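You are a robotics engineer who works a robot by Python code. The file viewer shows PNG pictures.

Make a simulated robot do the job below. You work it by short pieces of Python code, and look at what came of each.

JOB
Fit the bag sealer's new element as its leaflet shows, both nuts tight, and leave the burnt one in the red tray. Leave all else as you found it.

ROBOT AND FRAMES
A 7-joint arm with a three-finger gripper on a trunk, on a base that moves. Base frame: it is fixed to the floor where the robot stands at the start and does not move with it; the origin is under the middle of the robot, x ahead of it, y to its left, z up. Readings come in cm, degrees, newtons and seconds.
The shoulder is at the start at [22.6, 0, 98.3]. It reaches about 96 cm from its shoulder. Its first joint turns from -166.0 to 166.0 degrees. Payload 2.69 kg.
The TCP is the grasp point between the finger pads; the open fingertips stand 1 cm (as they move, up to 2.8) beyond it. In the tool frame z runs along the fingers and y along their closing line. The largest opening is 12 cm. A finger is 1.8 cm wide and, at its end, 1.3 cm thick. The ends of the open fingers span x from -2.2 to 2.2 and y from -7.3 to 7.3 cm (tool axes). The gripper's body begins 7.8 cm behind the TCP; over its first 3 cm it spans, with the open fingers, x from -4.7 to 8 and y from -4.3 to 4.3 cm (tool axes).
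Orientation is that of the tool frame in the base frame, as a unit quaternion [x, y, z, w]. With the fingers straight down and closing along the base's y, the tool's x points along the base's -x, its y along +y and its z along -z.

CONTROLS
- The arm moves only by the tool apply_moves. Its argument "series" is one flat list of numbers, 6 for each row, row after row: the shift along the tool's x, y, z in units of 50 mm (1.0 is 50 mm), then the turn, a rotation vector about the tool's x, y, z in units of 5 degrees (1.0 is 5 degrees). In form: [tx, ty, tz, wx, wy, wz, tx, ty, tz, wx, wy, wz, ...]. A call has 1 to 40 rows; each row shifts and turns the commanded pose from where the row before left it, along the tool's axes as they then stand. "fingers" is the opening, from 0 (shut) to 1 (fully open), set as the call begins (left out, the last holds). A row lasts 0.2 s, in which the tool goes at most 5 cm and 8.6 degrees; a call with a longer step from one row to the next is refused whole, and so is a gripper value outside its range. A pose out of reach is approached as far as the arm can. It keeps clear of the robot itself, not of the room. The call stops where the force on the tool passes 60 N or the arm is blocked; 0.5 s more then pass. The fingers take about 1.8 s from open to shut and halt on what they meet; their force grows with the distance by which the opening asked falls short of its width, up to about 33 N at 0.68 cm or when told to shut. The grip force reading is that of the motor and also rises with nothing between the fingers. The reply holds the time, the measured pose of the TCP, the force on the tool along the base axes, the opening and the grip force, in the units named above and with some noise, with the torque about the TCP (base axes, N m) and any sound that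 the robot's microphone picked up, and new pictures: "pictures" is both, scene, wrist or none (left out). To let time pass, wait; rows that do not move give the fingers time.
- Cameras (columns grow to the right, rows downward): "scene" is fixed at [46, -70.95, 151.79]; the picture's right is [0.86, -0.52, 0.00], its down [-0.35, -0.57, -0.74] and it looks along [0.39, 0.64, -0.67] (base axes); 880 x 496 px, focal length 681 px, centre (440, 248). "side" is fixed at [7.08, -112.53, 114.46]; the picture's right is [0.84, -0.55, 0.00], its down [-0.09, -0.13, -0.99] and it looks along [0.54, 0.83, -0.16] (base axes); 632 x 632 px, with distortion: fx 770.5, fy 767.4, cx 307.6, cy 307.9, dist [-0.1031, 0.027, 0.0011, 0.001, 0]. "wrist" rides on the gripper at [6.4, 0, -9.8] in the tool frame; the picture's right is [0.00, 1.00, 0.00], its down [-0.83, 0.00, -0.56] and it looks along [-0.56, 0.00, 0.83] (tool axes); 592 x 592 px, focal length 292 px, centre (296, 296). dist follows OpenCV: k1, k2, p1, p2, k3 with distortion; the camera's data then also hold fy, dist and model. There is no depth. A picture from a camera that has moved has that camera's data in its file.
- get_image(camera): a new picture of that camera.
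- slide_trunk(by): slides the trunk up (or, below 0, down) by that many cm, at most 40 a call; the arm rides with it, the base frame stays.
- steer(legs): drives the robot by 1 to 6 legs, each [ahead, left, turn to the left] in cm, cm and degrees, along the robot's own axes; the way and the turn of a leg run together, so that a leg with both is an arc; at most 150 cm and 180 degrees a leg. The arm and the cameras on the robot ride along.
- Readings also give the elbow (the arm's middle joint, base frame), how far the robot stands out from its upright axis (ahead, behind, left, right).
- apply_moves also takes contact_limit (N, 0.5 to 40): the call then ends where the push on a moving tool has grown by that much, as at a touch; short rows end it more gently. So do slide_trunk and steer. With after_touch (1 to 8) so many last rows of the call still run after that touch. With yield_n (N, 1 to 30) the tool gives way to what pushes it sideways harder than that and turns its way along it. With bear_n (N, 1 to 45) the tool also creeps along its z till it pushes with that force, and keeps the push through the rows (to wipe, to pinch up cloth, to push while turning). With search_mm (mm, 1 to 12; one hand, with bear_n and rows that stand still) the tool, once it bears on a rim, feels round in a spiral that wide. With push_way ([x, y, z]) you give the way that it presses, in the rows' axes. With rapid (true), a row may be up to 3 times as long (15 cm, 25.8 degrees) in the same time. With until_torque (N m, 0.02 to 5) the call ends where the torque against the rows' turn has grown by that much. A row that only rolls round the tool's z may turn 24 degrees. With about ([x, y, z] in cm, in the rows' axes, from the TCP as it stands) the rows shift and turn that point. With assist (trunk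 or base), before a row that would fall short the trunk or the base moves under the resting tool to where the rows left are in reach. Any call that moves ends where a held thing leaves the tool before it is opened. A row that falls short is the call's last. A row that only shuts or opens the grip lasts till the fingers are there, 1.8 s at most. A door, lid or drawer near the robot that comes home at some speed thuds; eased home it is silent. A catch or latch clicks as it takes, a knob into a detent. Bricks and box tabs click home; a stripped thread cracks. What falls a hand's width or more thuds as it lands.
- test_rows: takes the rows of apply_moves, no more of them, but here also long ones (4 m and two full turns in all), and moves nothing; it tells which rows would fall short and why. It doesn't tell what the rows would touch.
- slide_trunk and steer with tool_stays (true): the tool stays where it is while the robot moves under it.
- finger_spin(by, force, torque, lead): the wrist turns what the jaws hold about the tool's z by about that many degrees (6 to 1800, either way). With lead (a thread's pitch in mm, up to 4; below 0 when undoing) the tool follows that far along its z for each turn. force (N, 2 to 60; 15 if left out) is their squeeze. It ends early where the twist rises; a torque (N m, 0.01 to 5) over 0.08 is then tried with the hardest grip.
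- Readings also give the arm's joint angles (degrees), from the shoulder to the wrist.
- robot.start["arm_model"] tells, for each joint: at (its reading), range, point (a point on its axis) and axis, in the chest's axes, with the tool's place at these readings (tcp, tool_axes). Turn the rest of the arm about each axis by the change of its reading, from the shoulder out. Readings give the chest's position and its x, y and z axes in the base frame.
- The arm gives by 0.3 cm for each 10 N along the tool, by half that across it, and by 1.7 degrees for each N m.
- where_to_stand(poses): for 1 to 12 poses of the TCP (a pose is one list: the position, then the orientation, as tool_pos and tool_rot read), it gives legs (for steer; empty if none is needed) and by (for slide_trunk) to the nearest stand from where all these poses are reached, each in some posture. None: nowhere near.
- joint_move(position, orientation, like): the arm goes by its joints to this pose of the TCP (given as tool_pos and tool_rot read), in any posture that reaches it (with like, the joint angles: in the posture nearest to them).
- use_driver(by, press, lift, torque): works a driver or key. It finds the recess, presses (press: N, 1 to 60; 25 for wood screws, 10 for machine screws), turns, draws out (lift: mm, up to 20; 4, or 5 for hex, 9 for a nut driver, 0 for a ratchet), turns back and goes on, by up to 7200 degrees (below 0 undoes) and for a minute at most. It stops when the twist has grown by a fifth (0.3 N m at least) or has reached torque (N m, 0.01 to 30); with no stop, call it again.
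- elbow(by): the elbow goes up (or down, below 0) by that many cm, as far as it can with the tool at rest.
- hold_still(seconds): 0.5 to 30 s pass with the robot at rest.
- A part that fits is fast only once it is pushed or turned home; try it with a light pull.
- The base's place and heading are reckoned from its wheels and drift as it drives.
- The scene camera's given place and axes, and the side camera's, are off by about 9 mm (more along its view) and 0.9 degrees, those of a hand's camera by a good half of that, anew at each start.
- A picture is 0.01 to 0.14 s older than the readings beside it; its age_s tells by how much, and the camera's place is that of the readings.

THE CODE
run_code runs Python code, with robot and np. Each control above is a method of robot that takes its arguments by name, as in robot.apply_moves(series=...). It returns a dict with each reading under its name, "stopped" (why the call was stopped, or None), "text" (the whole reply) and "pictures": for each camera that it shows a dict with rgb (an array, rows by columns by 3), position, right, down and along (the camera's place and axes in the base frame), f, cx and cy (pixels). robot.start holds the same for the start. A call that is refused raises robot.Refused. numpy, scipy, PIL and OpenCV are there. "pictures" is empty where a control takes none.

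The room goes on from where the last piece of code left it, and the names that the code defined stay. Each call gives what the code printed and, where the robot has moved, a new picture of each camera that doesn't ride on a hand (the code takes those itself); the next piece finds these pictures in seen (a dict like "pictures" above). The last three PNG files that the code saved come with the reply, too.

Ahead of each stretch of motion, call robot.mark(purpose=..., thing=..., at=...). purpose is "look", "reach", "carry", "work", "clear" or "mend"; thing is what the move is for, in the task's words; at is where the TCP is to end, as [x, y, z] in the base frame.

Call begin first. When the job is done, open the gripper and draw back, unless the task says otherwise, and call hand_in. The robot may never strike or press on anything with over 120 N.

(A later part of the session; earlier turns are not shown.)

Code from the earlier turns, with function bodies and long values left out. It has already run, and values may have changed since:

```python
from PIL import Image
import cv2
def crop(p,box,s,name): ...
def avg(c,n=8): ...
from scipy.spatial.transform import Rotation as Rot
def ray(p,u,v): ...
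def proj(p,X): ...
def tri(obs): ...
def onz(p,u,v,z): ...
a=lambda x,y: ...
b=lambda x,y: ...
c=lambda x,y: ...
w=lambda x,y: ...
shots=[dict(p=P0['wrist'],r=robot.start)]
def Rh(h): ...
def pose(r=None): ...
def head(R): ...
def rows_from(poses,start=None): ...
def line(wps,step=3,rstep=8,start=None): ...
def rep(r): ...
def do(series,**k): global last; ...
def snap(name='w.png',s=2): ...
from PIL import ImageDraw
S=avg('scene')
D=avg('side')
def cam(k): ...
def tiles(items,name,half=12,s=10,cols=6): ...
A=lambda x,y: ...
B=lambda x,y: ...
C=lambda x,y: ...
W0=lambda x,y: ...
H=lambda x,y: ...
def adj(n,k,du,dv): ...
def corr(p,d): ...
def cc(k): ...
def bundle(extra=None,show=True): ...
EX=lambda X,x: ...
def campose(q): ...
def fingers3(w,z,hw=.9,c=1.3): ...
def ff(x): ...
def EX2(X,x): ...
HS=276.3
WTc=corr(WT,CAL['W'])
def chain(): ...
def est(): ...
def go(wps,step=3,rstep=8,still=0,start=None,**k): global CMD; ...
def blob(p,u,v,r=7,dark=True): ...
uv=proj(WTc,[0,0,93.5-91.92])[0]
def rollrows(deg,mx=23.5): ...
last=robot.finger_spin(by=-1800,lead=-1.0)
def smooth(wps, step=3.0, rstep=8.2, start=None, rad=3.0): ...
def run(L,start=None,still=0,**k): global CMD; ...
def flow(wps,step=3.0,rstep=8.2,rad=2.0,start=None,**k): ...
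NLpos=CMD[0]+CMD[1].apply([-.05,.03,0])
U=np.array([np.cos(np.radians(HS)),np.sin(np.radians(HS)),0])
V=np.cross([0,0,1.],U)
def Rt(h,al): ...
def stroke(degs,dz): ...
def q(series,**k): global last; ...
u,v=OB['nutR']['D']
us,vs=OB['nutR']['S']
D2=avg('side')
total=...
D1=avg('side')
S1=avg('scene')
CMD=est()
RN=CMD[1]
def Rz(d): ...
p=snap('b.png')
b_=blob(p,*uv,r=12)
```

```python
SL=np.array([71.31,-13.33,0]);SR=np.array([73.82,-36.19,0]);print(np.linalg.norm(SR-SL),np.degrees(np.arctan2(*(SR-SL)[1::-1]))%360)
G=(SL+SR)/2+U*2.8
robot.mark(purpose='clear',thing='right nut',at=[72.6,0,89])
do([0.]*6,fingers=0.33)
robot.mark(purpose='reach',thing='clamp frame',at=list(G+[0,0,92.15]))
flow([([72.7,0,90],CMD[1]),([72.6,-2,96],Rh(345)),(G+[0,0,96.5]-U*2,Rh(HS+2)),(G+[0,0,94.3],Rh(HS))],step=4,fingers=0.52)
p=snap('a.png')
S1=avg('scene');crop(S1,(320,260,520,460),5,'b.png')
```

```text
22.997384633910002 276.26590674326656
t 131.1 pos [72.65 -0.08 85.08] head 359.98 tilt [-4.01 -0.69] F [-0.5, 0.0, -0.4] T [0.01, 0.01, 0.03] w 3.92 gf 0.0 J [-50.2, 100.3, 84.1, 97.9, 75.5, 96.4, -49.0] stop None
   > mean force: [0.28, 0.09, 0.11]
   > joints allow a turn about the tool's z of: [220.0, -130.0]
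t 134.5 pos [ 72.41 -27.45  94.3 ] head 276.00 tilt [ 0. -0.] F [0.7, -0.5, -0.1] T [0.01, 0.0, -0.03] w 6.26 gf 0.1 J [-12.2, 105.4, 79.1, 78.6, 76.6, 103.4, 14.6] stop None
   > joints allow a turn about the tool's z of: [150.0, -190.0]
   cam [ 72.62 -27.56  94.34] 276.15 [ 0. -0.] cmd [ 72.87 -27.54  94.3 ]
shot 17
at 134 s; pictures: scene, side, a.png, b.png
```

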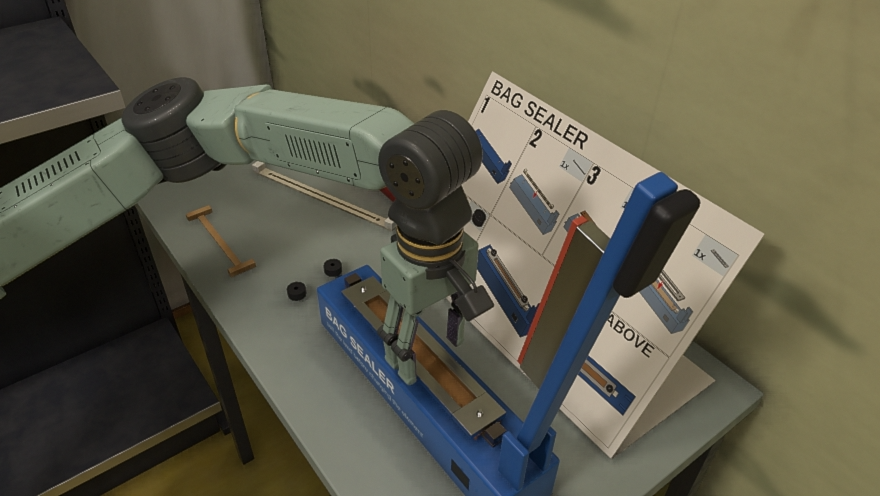

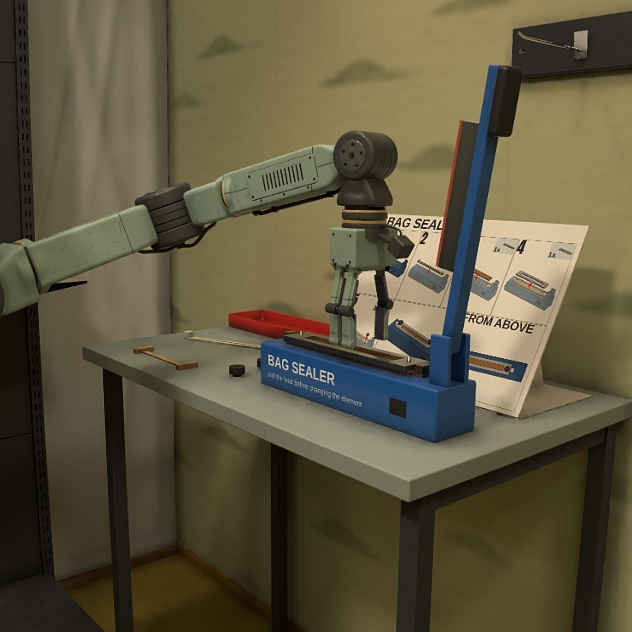

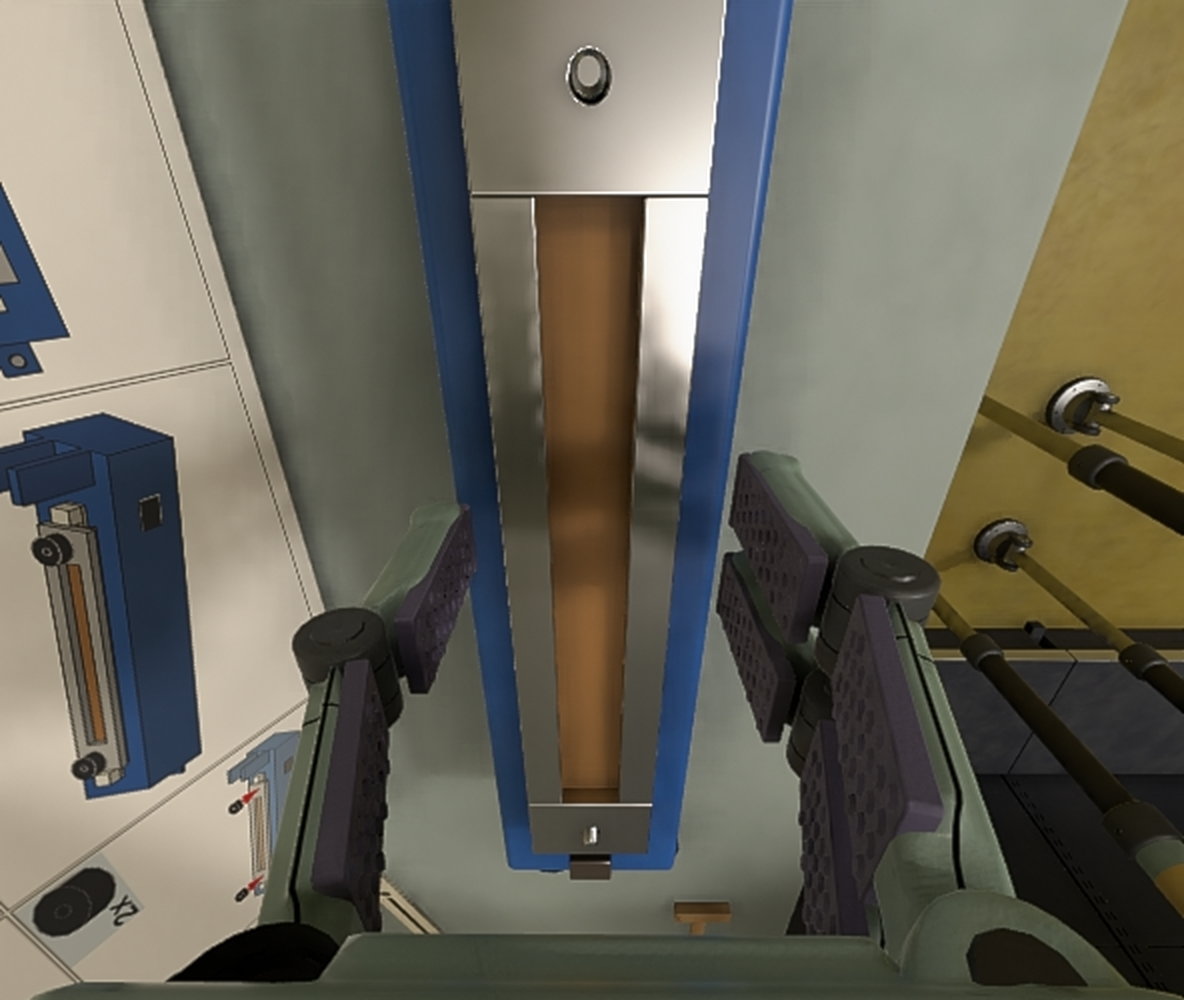

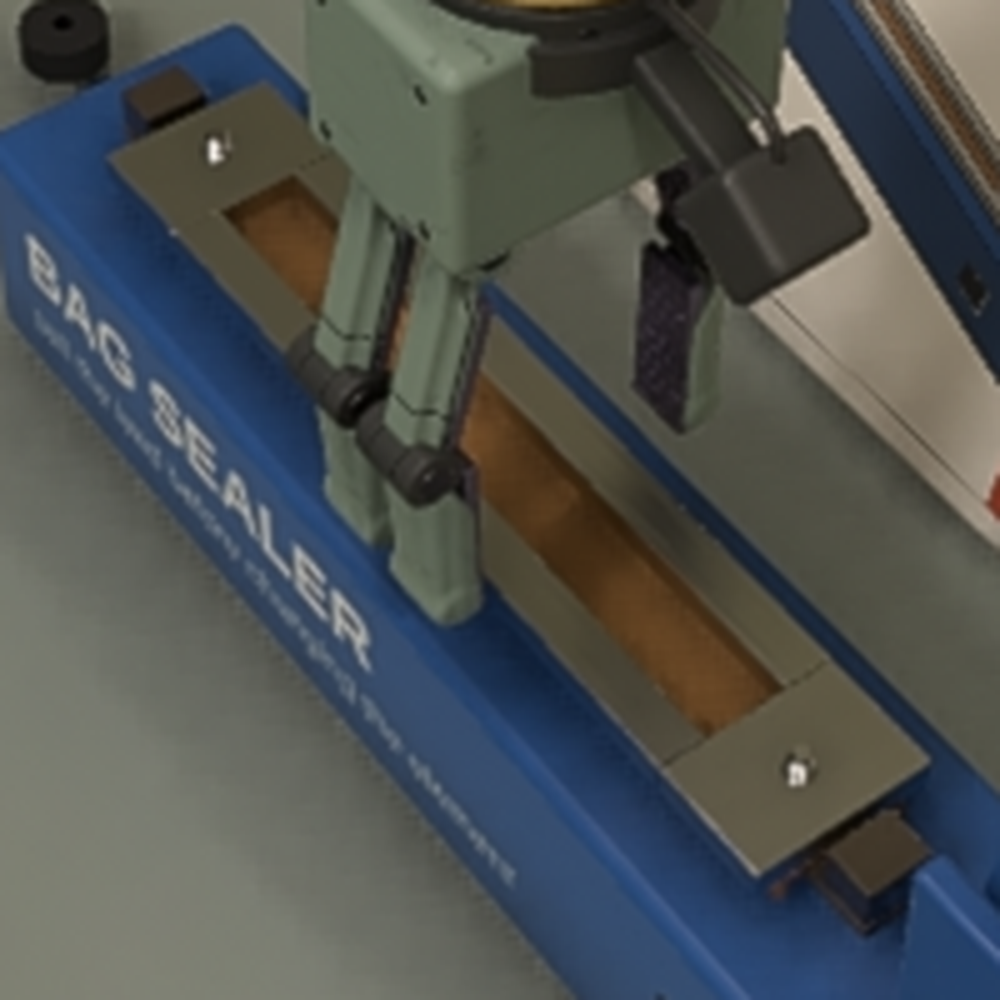

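```python
def rect(p,zt,x0,x1,y0,y1,s=100,grid=0.5,cm=None,gain=True):
    # top view in tool axes: right = +y, up = +x
    cm=cm or WTc
    xs=x1-(np.arange(int((x1-x0)*s))+.5)/s;ys=y0+(np.arange(int((y1-y0)*s))+.5)/s
    X,Y=np.meshgrid(xs,ys,indexing='ij');uvs=proj(cm,np.stack([X.ravel(),Y.ravel(),np.full(X.size,zt)],1)).reshape(*X.shape,2).astype(np.float32)-.5
    t=cv2.remap(p['rgb'],uvs[...,0],uvs[...,1],cv2.INTER_CUBIC)
    if gain: t=np.clip(255*(t/max(np.percentile(t,99),1))**.8,0,255).astype(np.uint8)
    im=Image.fromarray(t);d=ImageDraw.Draw(im)
    for x in np.arange(np.ceil(x0/grid)*grid,x1,grid):
        d.text((1,(x1-x)*s-5),'%.1f'%x,fill='yellow')
        for y in np.arange(np.ceil(y0/grid)*grid,y1,grid):
            a_,b_=(y-y0)*s,(x1-x)*s;col='red' if abs(y)<1e-6 else 'lime';d.line([a_-3,b_,a_+3,b_],fill=col);d.line([a_,b_-3,a_,b_+3],fill=col)
    return im
def side_by(ims,name):
    im=Image.new('RGB',(sum(i.width+6 for i in ims),max(i.height for i in ims)),'white');x=0
    for i in ims: im.paste(i,(x,0));x+=i.width+6
    im.save(name)
def edges(p,zt,xs,y,hw=.35,ch=None):
    out=[]
    for x in xs:
        u0,v0=proj(WTc,[x,y-hw,zt])[0];u1,v1=proj(WTc,[x,y+hw,zt])[0];v=int((v0+v1)/2)
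        if v<1: continue
        row=p['rgb'][v-1:v+2,int(u0):int(u1)+2].astype(float).mean(0)
        g=np.linalg.norm(np.diff(row,axis=0),axis=1) if ch is None else np.abs(np.diff(row@np.array(ch)))
        i=int(np.argmax(g));j=np.arange(max(i-1,0),min(i+2,len(g)));u=int(u0)+1+(g[j]*j).sum()/g[j].sum()
        out.append(onz(WTc,u,v+.5,zt)[:2])
    out=np.array(out);k=np.ones(len(out),bool)
    for _ in range(4):
        c_=np.polyfit(out[k,0],out[k,1],1);r_=out[:,1]-np.polyval(c_,out[:,0]);k=np.abs(r_)<max(2*r_[k].std(),.015)
    return c_,r_[k].std()
def band(p,zt,w,y=0,xs=np.arange(-11,8.6,.25),hw=.35,ch=None,lab=''):
    (a1,b1),s1=edges(p,zt,xs,y-w/2,hw,ch);(a2,b2),s2=edges(p,zt,xs,y+w/2,hw,ch)
    print(lab,'y0 %.3f yaw %.2f width %.3f taper %.2f sd %.3f %.3f'%((b1+b2)/2,np.degrees((a1+a2)/2),b2-b1,np.degrees(a2-a1),s1,s2));return (b1+b2)/2,np.degrees((a1+a2)/2),b2-b1
zt=94.32-90.22
band(p,zt,4.76,-.25,lab='frame');band(p,94.32-88.9,8,-.25,xs=np.r_[np.arange(-14,-6,.25),np.arange(2,9,.25)],lab='body')
side_by([rect(p,zt,7.5,10,-1.25,1.25,200),rect(p,zt,-16.5,-13,-1.25,1.25,200)],'a.png')
c5=cc(5)
for n,o in dict(bodyend=[(cc(5),*H(601,279)),(cc(3),*H(601,650))],blk=[(cc(5),*H(603,397)),(cc(3),*H(602,631))]).items(): print(n,tri(o))
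```

```text
frame y0 -0.265 yaw -0.03 width 4.797 taper 0.03 sd 0.011 0.013
body y0 -0.242 yaw -0.01 width 7.723 taper 0.08 sd 0.012 0.010
bodyend (array([70.75, -7.98, 88.62]), array([0., 0.]))
blk (array([ 71.01, -10.17,  90.42]), array([0.03, 0.03]))
at 134 s; pictures: a.png
```

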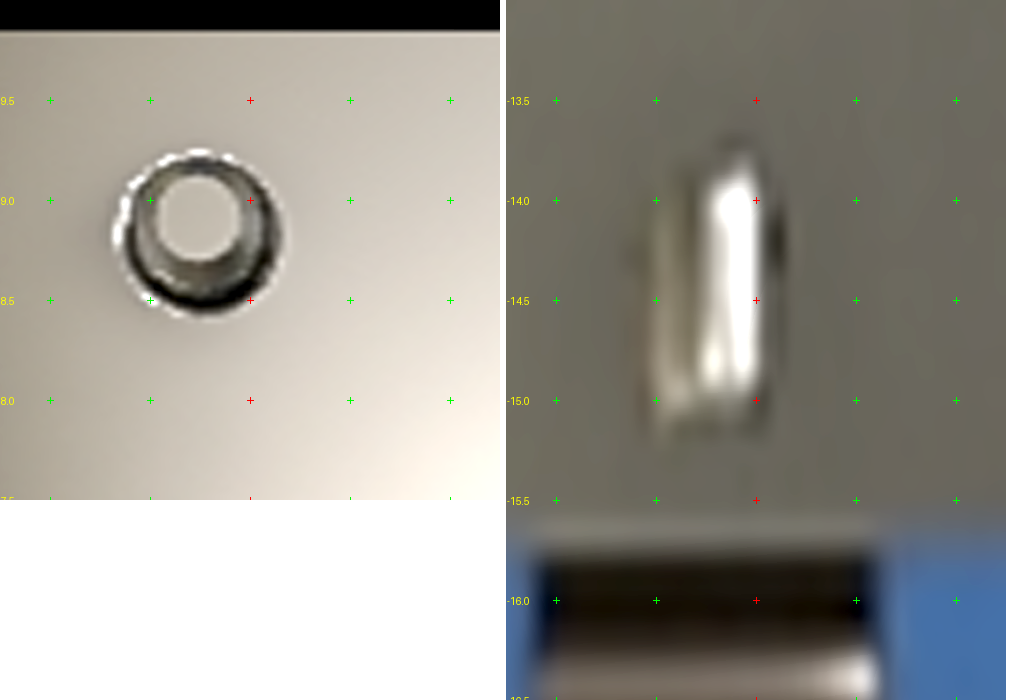

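```python
def tmove(dx=0,dy=0,dz=0,yaw=0,base=None):
    p,R=base or CMD
    return (p+R.apply([dx,dy,dz]),R*Rot.from_rotvec([0,0,np.radians(yaw)]))
CMD=(np.array([72.58,-27.53,94.32]),Rh(HS))
flow([tmove(0,-.27,1.0),tmove(0,-.27,2.25)],step=1.2,rad=.4)
do([0.]*6,fingers=0.0)
p=snap('a.png');zt=CMD[0][2]-90.22;FRshot=len(shots)-1;FRpose=CMD
band(p,zt,4.8,0,xs=np.r_[np.arange(3,8.8,.2)],lab='frame')
side_by([rect(p,zt,7.5,10,-1.25,1.25,200),rect(p,zt,-16.5,-13,-1.25,1.25,200)],'b.png')
robot.mark(purpose='carry',thing='clamp frame',at=list(FRpose[0]-V*9.8+[0,0,-7.9]))
go([(CMD[0]+[0,0,.8],CMD[1],.2),(CMD[0]+[0,0,2.2],CMD[1],.5)],contact_limit=14,still=2)
p=snap('c.png')
```

```text
t 135.5 pos [ 72.89 -27.3   92.12] head 276.16 tilt [ 0.09 -0.08] F [0.1, -0.2, -0.4] T [-0.01, 0.02, 0.01] w 6.26 gf 0.0 J [-12.8, 103.8, 80.3, 79.8, 77.9, 101.6, 14.6] stop None
   > joints allow a turn about the tool's z of: [150.0, -190.0]
   cam [ 73.   -27.44  92.12] 276.35 [ 0.   -0.05] cmd [ 72.85 -27.5   92.07]
t 136.7 pos [ 72.74 -27.53  92.16] head 276.08 tilt [ 0.01 -0.16] F [-2.6, -2.2, -0.4] T [0.05, 0.04, 0.02] w 4.79 gf 31.9 J [-12.8, 103.8, 80.3, 79.7, 77.7, 101.6, 14.5] stop None
   > mean force: [-1.2, -0.7, -0.03]
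   > joints allow a turn about the tool's z of: [150.0, -190.0]
shot 18
frame y0 -0.019 yaw 0.21 width 4.736 taper 0.26 sd 0.007 0.005
t 138.7 pos [ 73.07 -27.28  94.34] head 276.16 tilt [ 0.01 -0.16] F [-0.5, -0.4, -0.9] T [-0.01, 0.0, 0.02] w 4.79 gf 32.2 J [-12.2, 105.4, 79.2, 77.8, 76.7, 103.2, 15.2] stop None
   > mean force: [-0.07, 0.14, -1.48]
   > joints allow a turn about the tool's z of: [150.0, -190.0]
   cam [ 73.   -27.41  94.2 ] 276.30 [-0.08 -0.21] cmd [ 72.85 -27.5   94.27]
shot 19
at 139 s; pictures: scene, side, a.png, b.png, c.png
```

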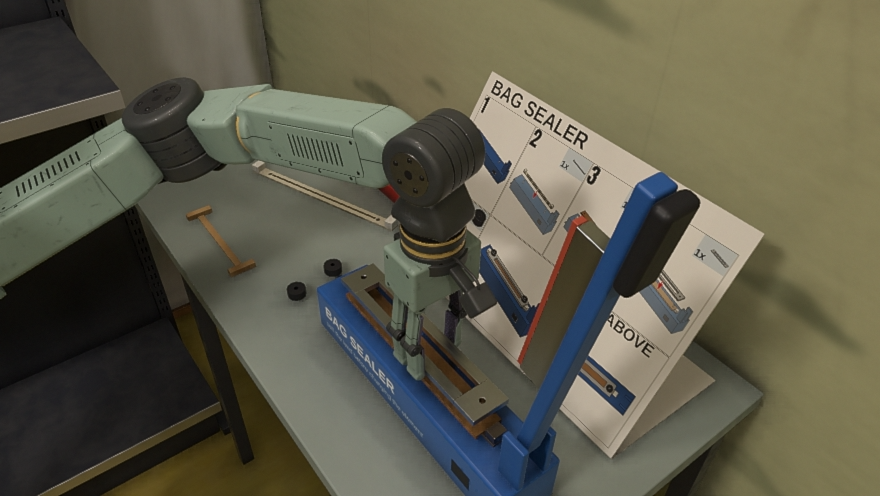

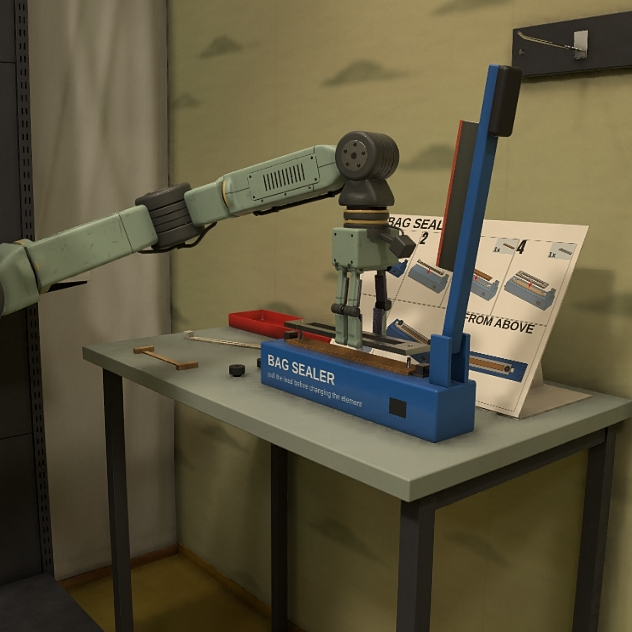

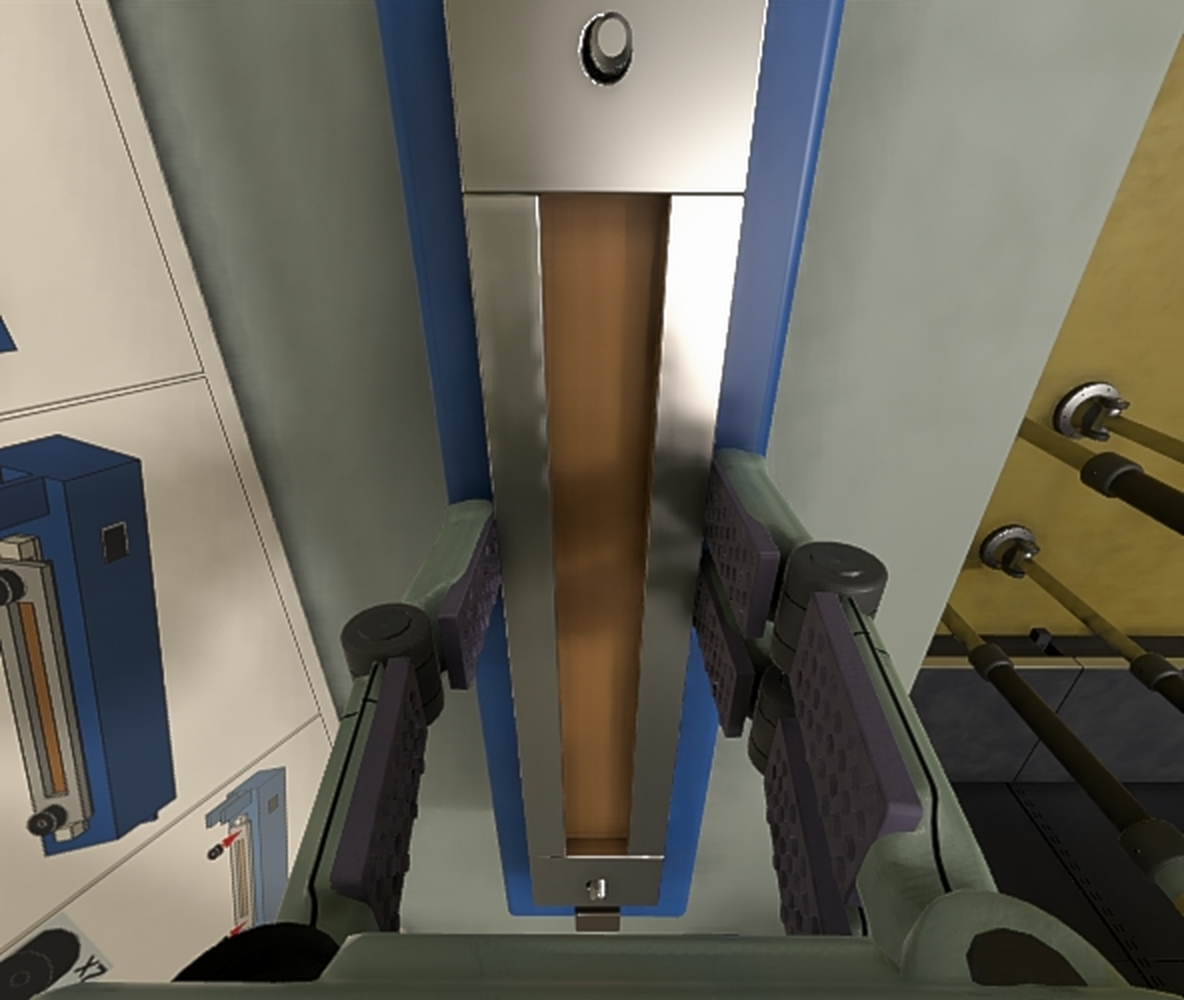

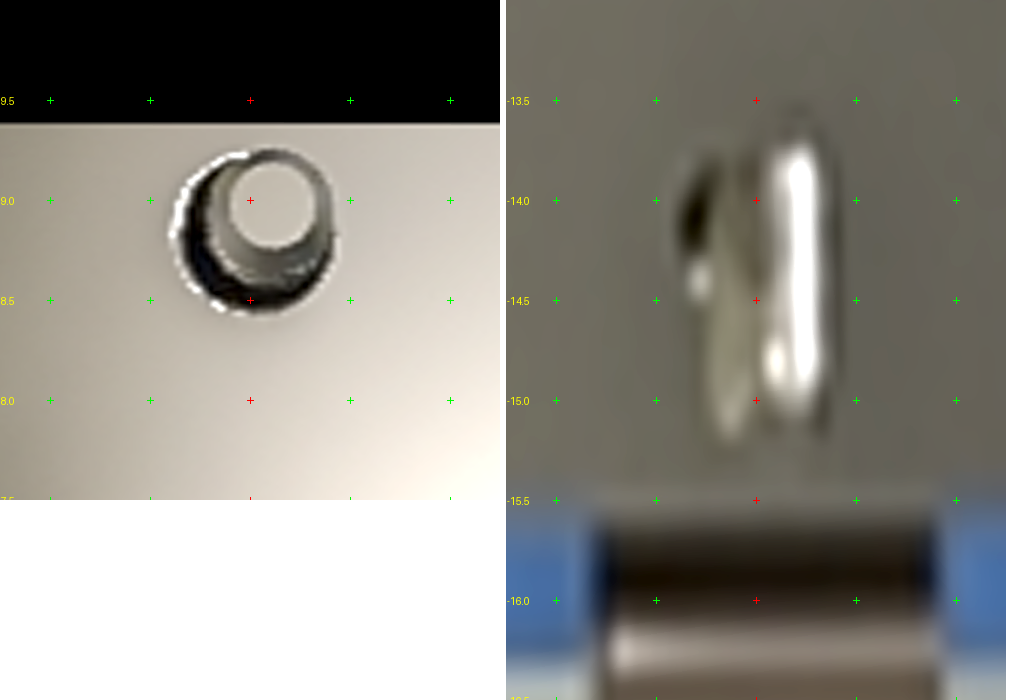

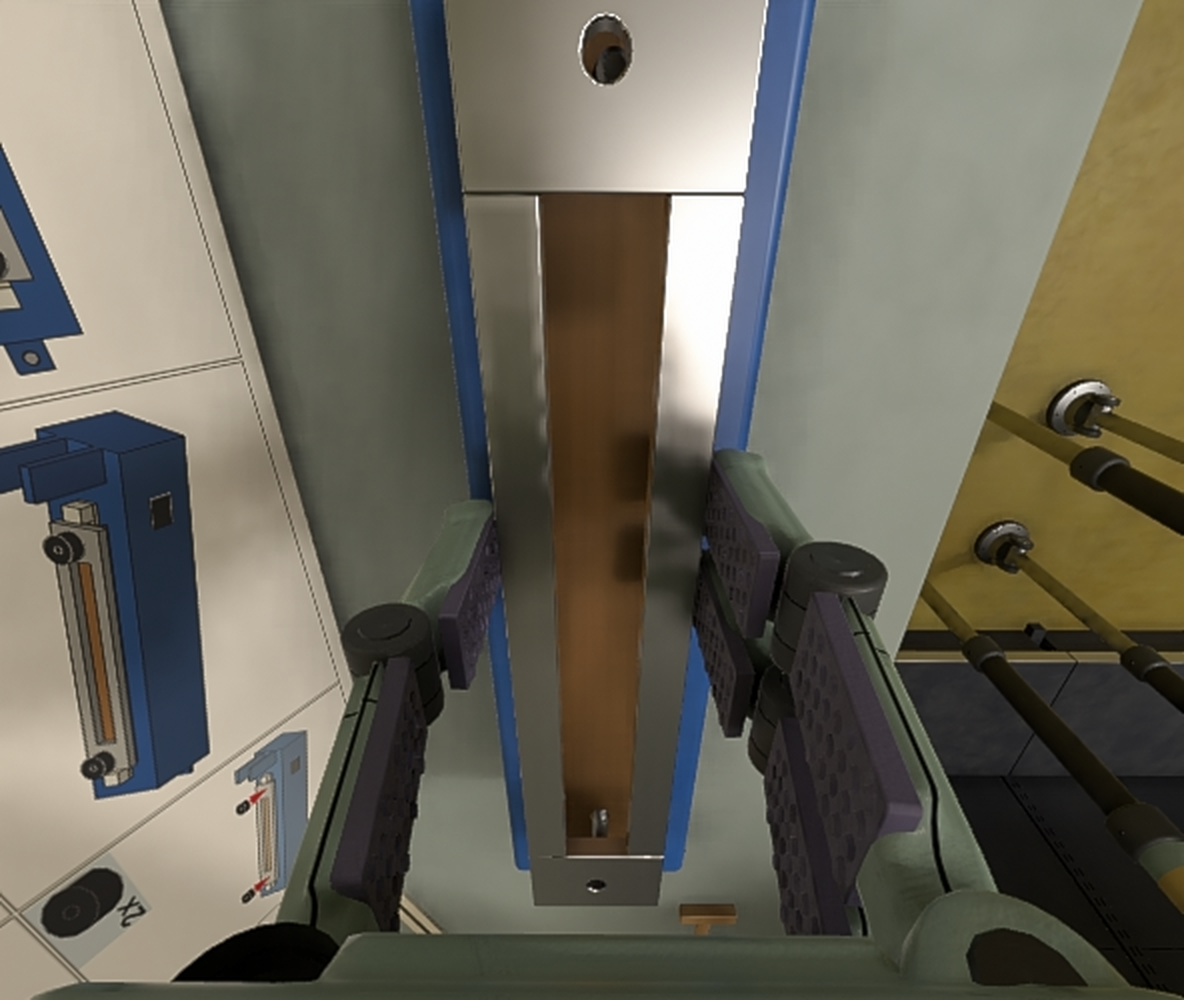

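```python
FT=FRpose[0]-V*9.8;FT[2]=0
flow([(FT+[0,0,94.3]+V*.6,Rh(HS)),(FT+[0,0,90],Rh(HS)),(FT+[0,0,84.95],Rh(HS))],step=3,rad=2.5)
go([(FT+[0,0,84.1],Rh(HS))],step=0.08,contact_limit=2.5)
FTpose=CMD
p=snap('a.png');D1=avg('side');crop(D1,(220,330,440,440),6,'b.png')
S1=avg('scene');crop(S1,(320,260,520,460),5,'c.png')
```

```text
t 140.9 pos [ 63.18 -28.59  84.91] head 276.00 tilt [0.15 0.17] F [-0.3, 0.9, -1.5] T [-0.06, -0.01, 0.0] w 4.79 gf 32.3 J [-16.8, 99.1, 82.6, 102.4, 79.8, 95.3, -2.7] stop None
   > joints allow a turn about the tool's z of: [170.0, -170.0]
   cam [ 63.32 -28.49  84.86] 276.34 [0.2 0.2] cmd [ 63.11 -28.58  84.95]
t 142.3 pos [ 63.21 -28.63  84.96] head 276.00 tilt [0.15 0.17] F [0.1, -0.6, -2.2] T [-0.02, -0.02, -0.01] w 4.79 gf 31.9 J [-16.9, 99.0, 82.7, 102.6, 79.8, 95.2, -2.7] stop stopped in row 5: the force on the tool changed by as much as was asked; the commanded pose now lies on the row's line, as far along as the tool got
   > joints allow a turn about the tool's z of: [170.0, -170.0]
   > stopped in row 5: the force on the tool changed by as much as was asked; the commanded pose now lies on the row's line, as far along as the tool got
   cam [ 63.28 -28.58  84.92] 276.30 [0.09 0.17] cmd [ 63.25 -28.6   84.94]
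shot 20
at 142 s; pictures: scene, side, a.png, b.png, c.png
```

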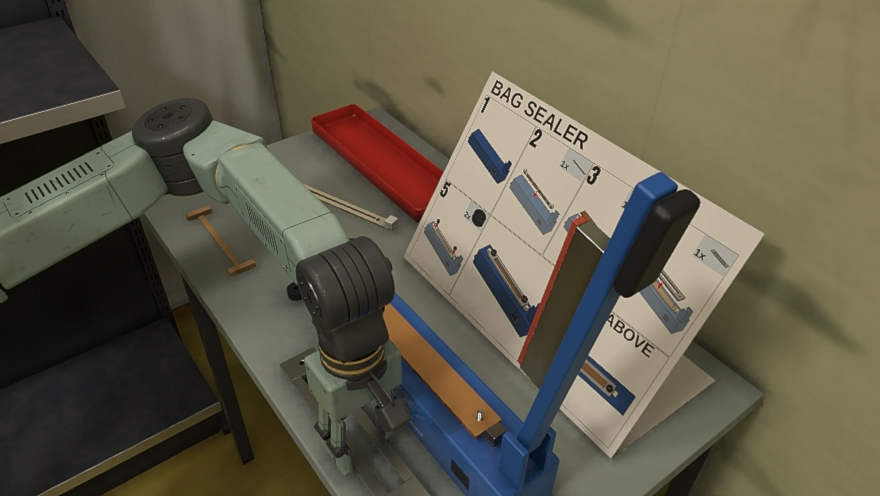

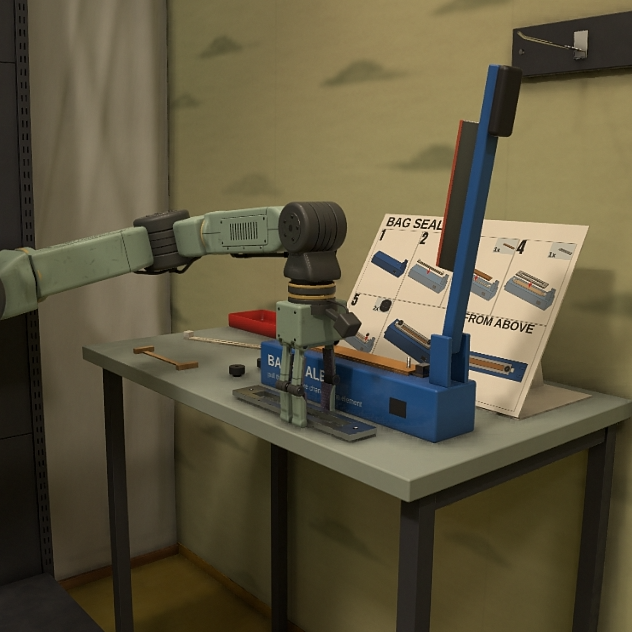

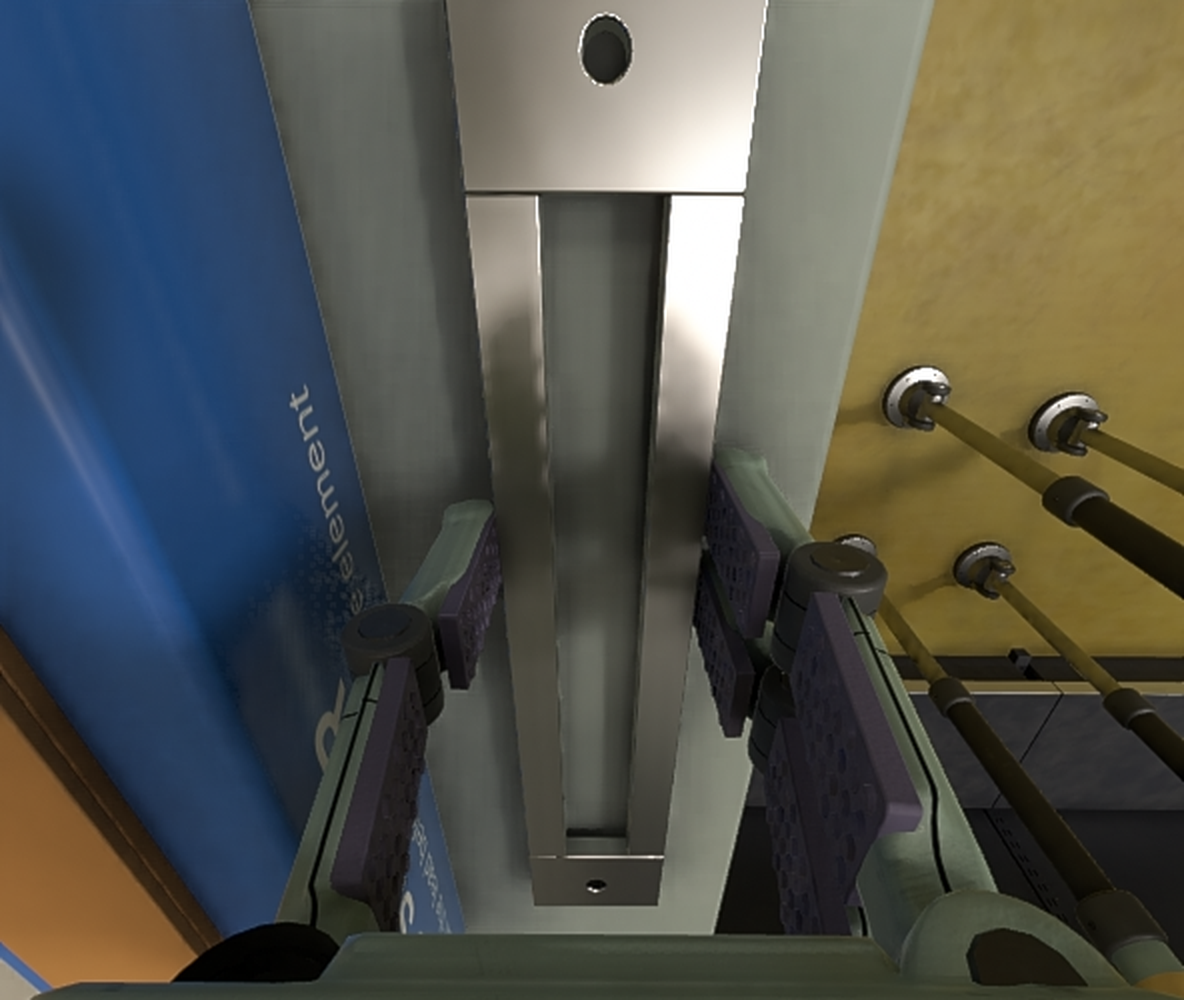

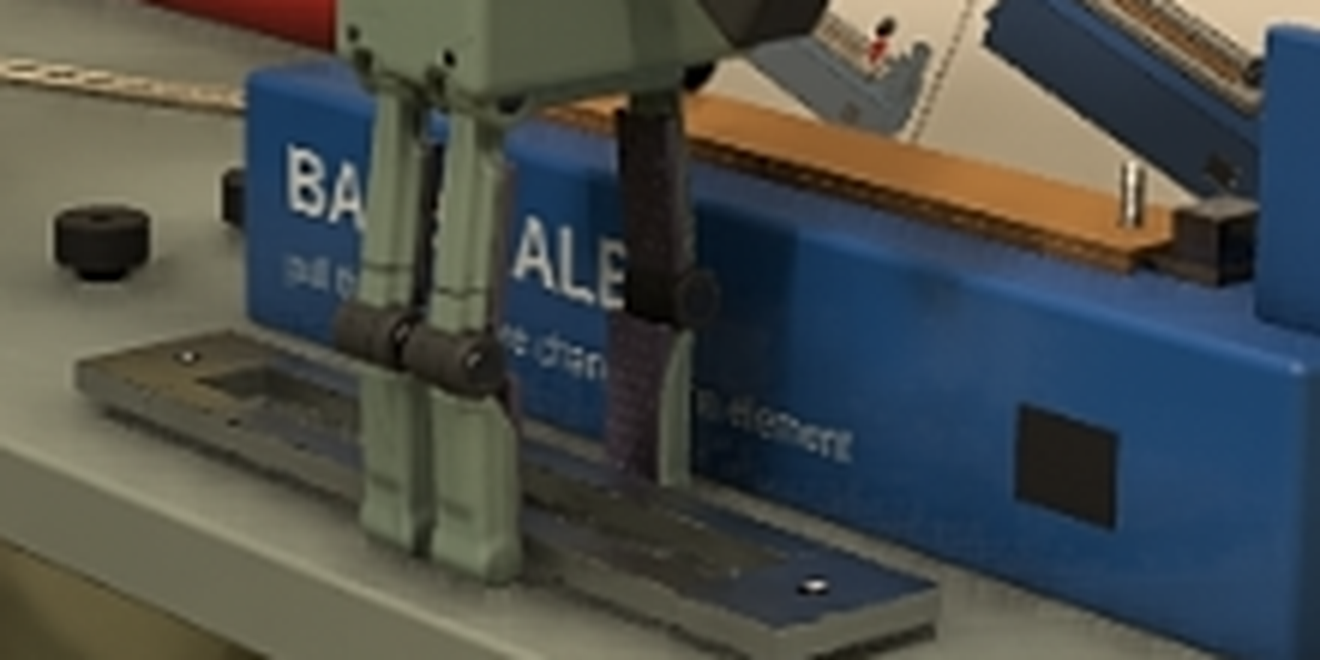

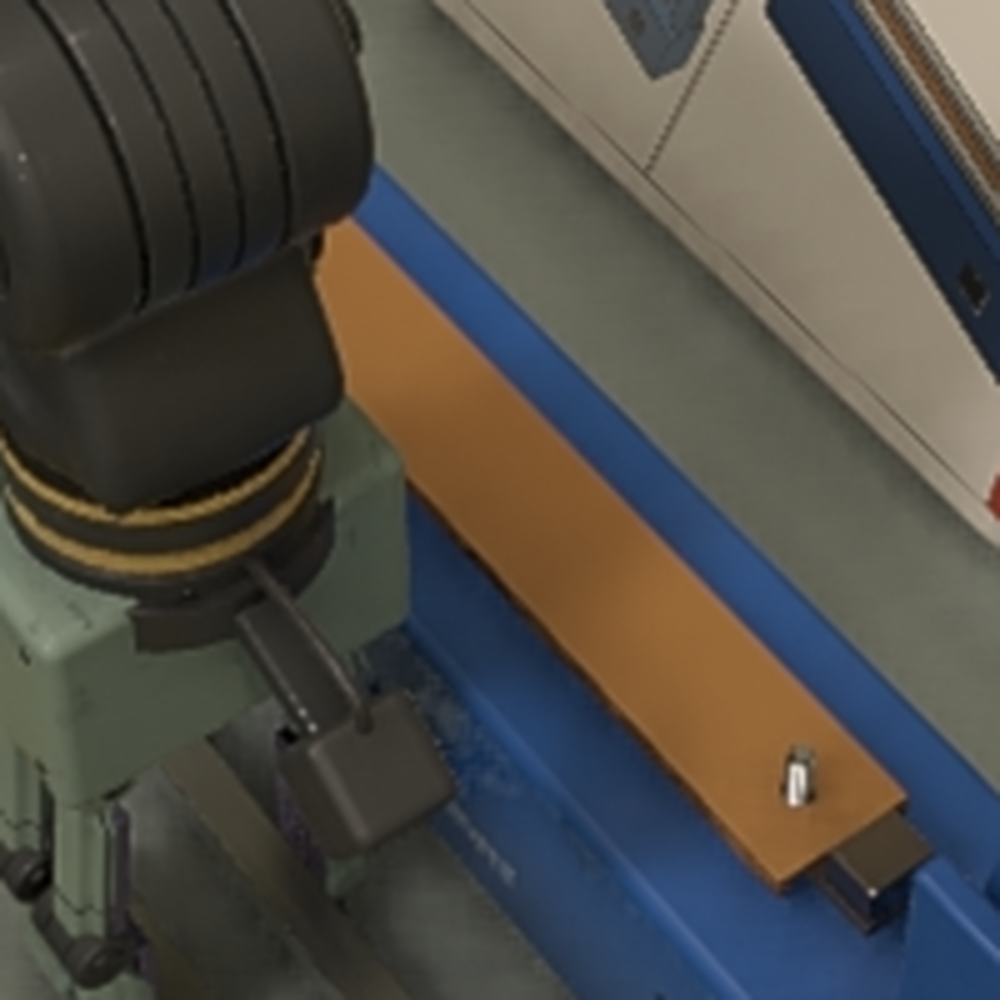

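```python
go([(CMD[0]-[0,0,.62],CMD[1])],step=0.13,contact_limit=5,still=2)
FTpose=CMD
D1=avg('side');crop(D1,(220,330,440,450),6,'b.png')
```

```text
t 143.6 pos [ 63.18 -28.6   84.93] head 276.16 tilt [0.24 0.09] F [0.9, -1.0, -0.4] T [-0.1, 0.01, 0.03] w 4.79 gf 31.7 J [-17.0, 98.9, 82.7, 102.6, 79.8, 95.1, -2.7] stop stopped in row 4: the force on the tool changed by as much as was asked; the commanded pose now lies on the row's line, as far along as the tool got
   > joints allow a turn about the tool's z of: [170.0, -170.0]
   > stopped in row 4: the force on the tool changed by as much as was asked; the commanded pose now lies on the row's line, as far along as the tool got
   cam [ 63.25 -28.55  84.88] 276.33 [0.04 0.1 ] cmd [ 63.22 -28.58  84.91]
at 144 s; pictures: scene, side, b.png
```

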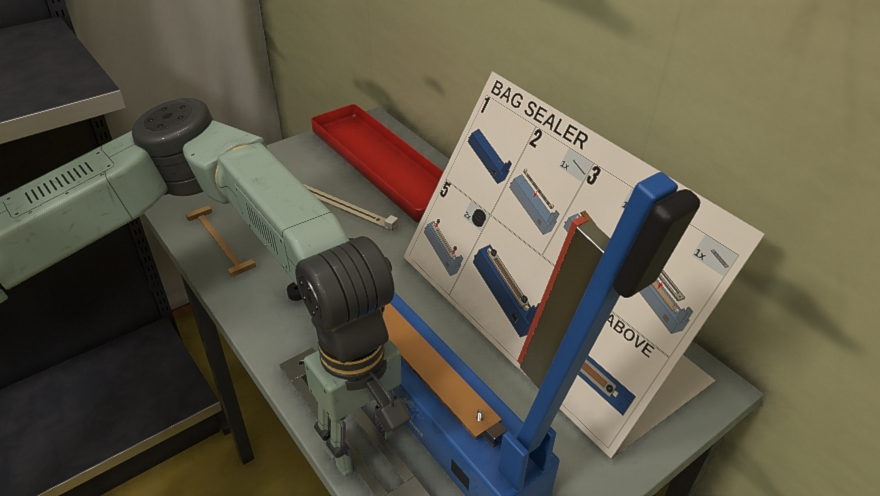

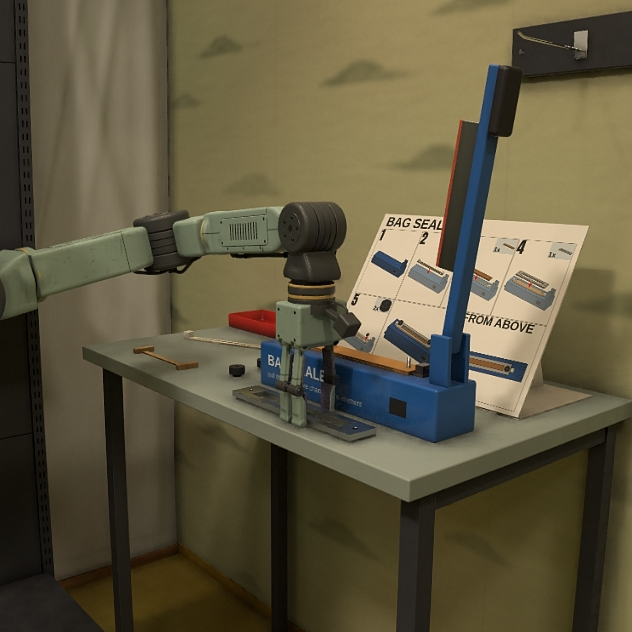

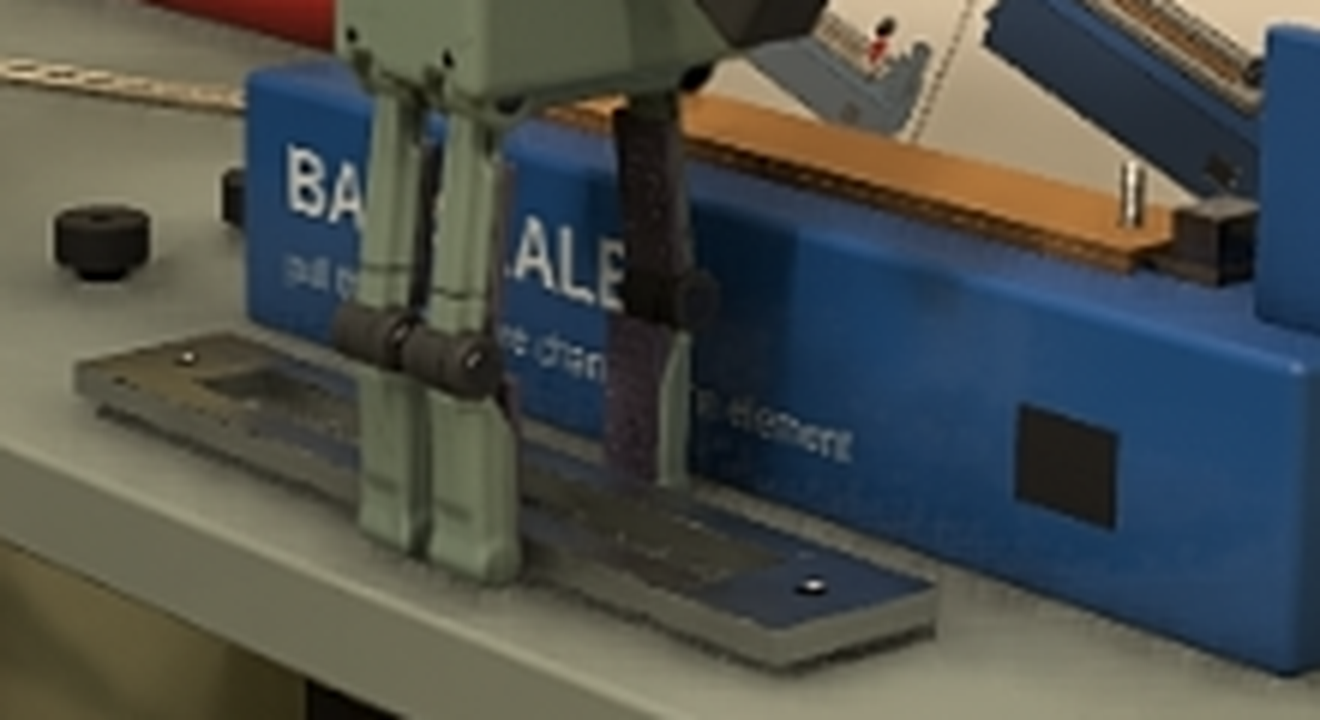

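```python
S1=avg('scene');print(last['text'])
cD=cc('D');cS=cc('S');p0,R0=CMD
def overlay(p,cm,pts,box,s,name):
    im=Image.fromarray(p['rgb']).crop(box);im=im.resize((int(im.width*s),int(im.height*s)),Image.LANCZOS);d=ImageDraw.Draw(im)
    for X,col in pts:
        u_,v_=(proj(cm,X)[0]-box[:2])*s;d.line([u_-5,v_,u_+5,v_],fill=col);d.line([u_,v_-5,u_,v_+5],fill=col)
    im.save(name)
pts=[]
for x_,y_ in [(10.3,2.4),(10.3,-2.4),(-15.7,2.4)]:
    X=p0+R0.apply([x_,y_,1.9]);pts+=[(X,'lime'),(np.r_[X[:2],81.6],'red')]
for x_ in (2.2,.4,-.4,-2.2):
    X=p0+R0.apply([x_,3.1,2.81]);pts+=[(X,'cyan'),(np.r_[X[:2],81.6],'red')]
pts+=[(np.r_[NLpos[:2],83.3],'lime'),(np.r_[NLpos[:2],81.6],'red')]
overlay(D1,cD,pts,(220,355,390,450),9,'a.png')
overlay(S1,cS,pts,(260,270,450,496),5,'b.png')
```

```text
time_s: 143.6
tool_pos: [63.18, -28.6, 84.93]
tool_rot: [0.744, -0.668, 0.001, -0.002]
force: [0.9, -1.0, -0.4]
torque: [-0.1, 0.01, 0.03]
grip_width: 4.79
finger_force: 31.7
joint angles: [-17.0, 98.9, 82.7, 102.6, 79.8, 95.1, -2.7]
elbow: [57.65, 6.98, 104.32]
joints allow a turn about the tool's z of: [170.0, -170.0]
trunk travel left (down, up): [-56.2, 5.1]
robot x, y, heading: [-0.26, 0.09, 0.1]
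stands out: [67.6, 30.6, 30.6, 37.3]
chest position: [12.55, 0.02, 98.54]
chest axes: [[1.0, 0.0, 0.0], [0.0, 1.0, 0.0], [0.0, 0.0, 1.0]]
stopped in row 4: the force on the tool changed by as much as was asked; the commanded pose now lies on the row's line, as far along as the tool got
at 144 s; pictures: a.png, b.png
```

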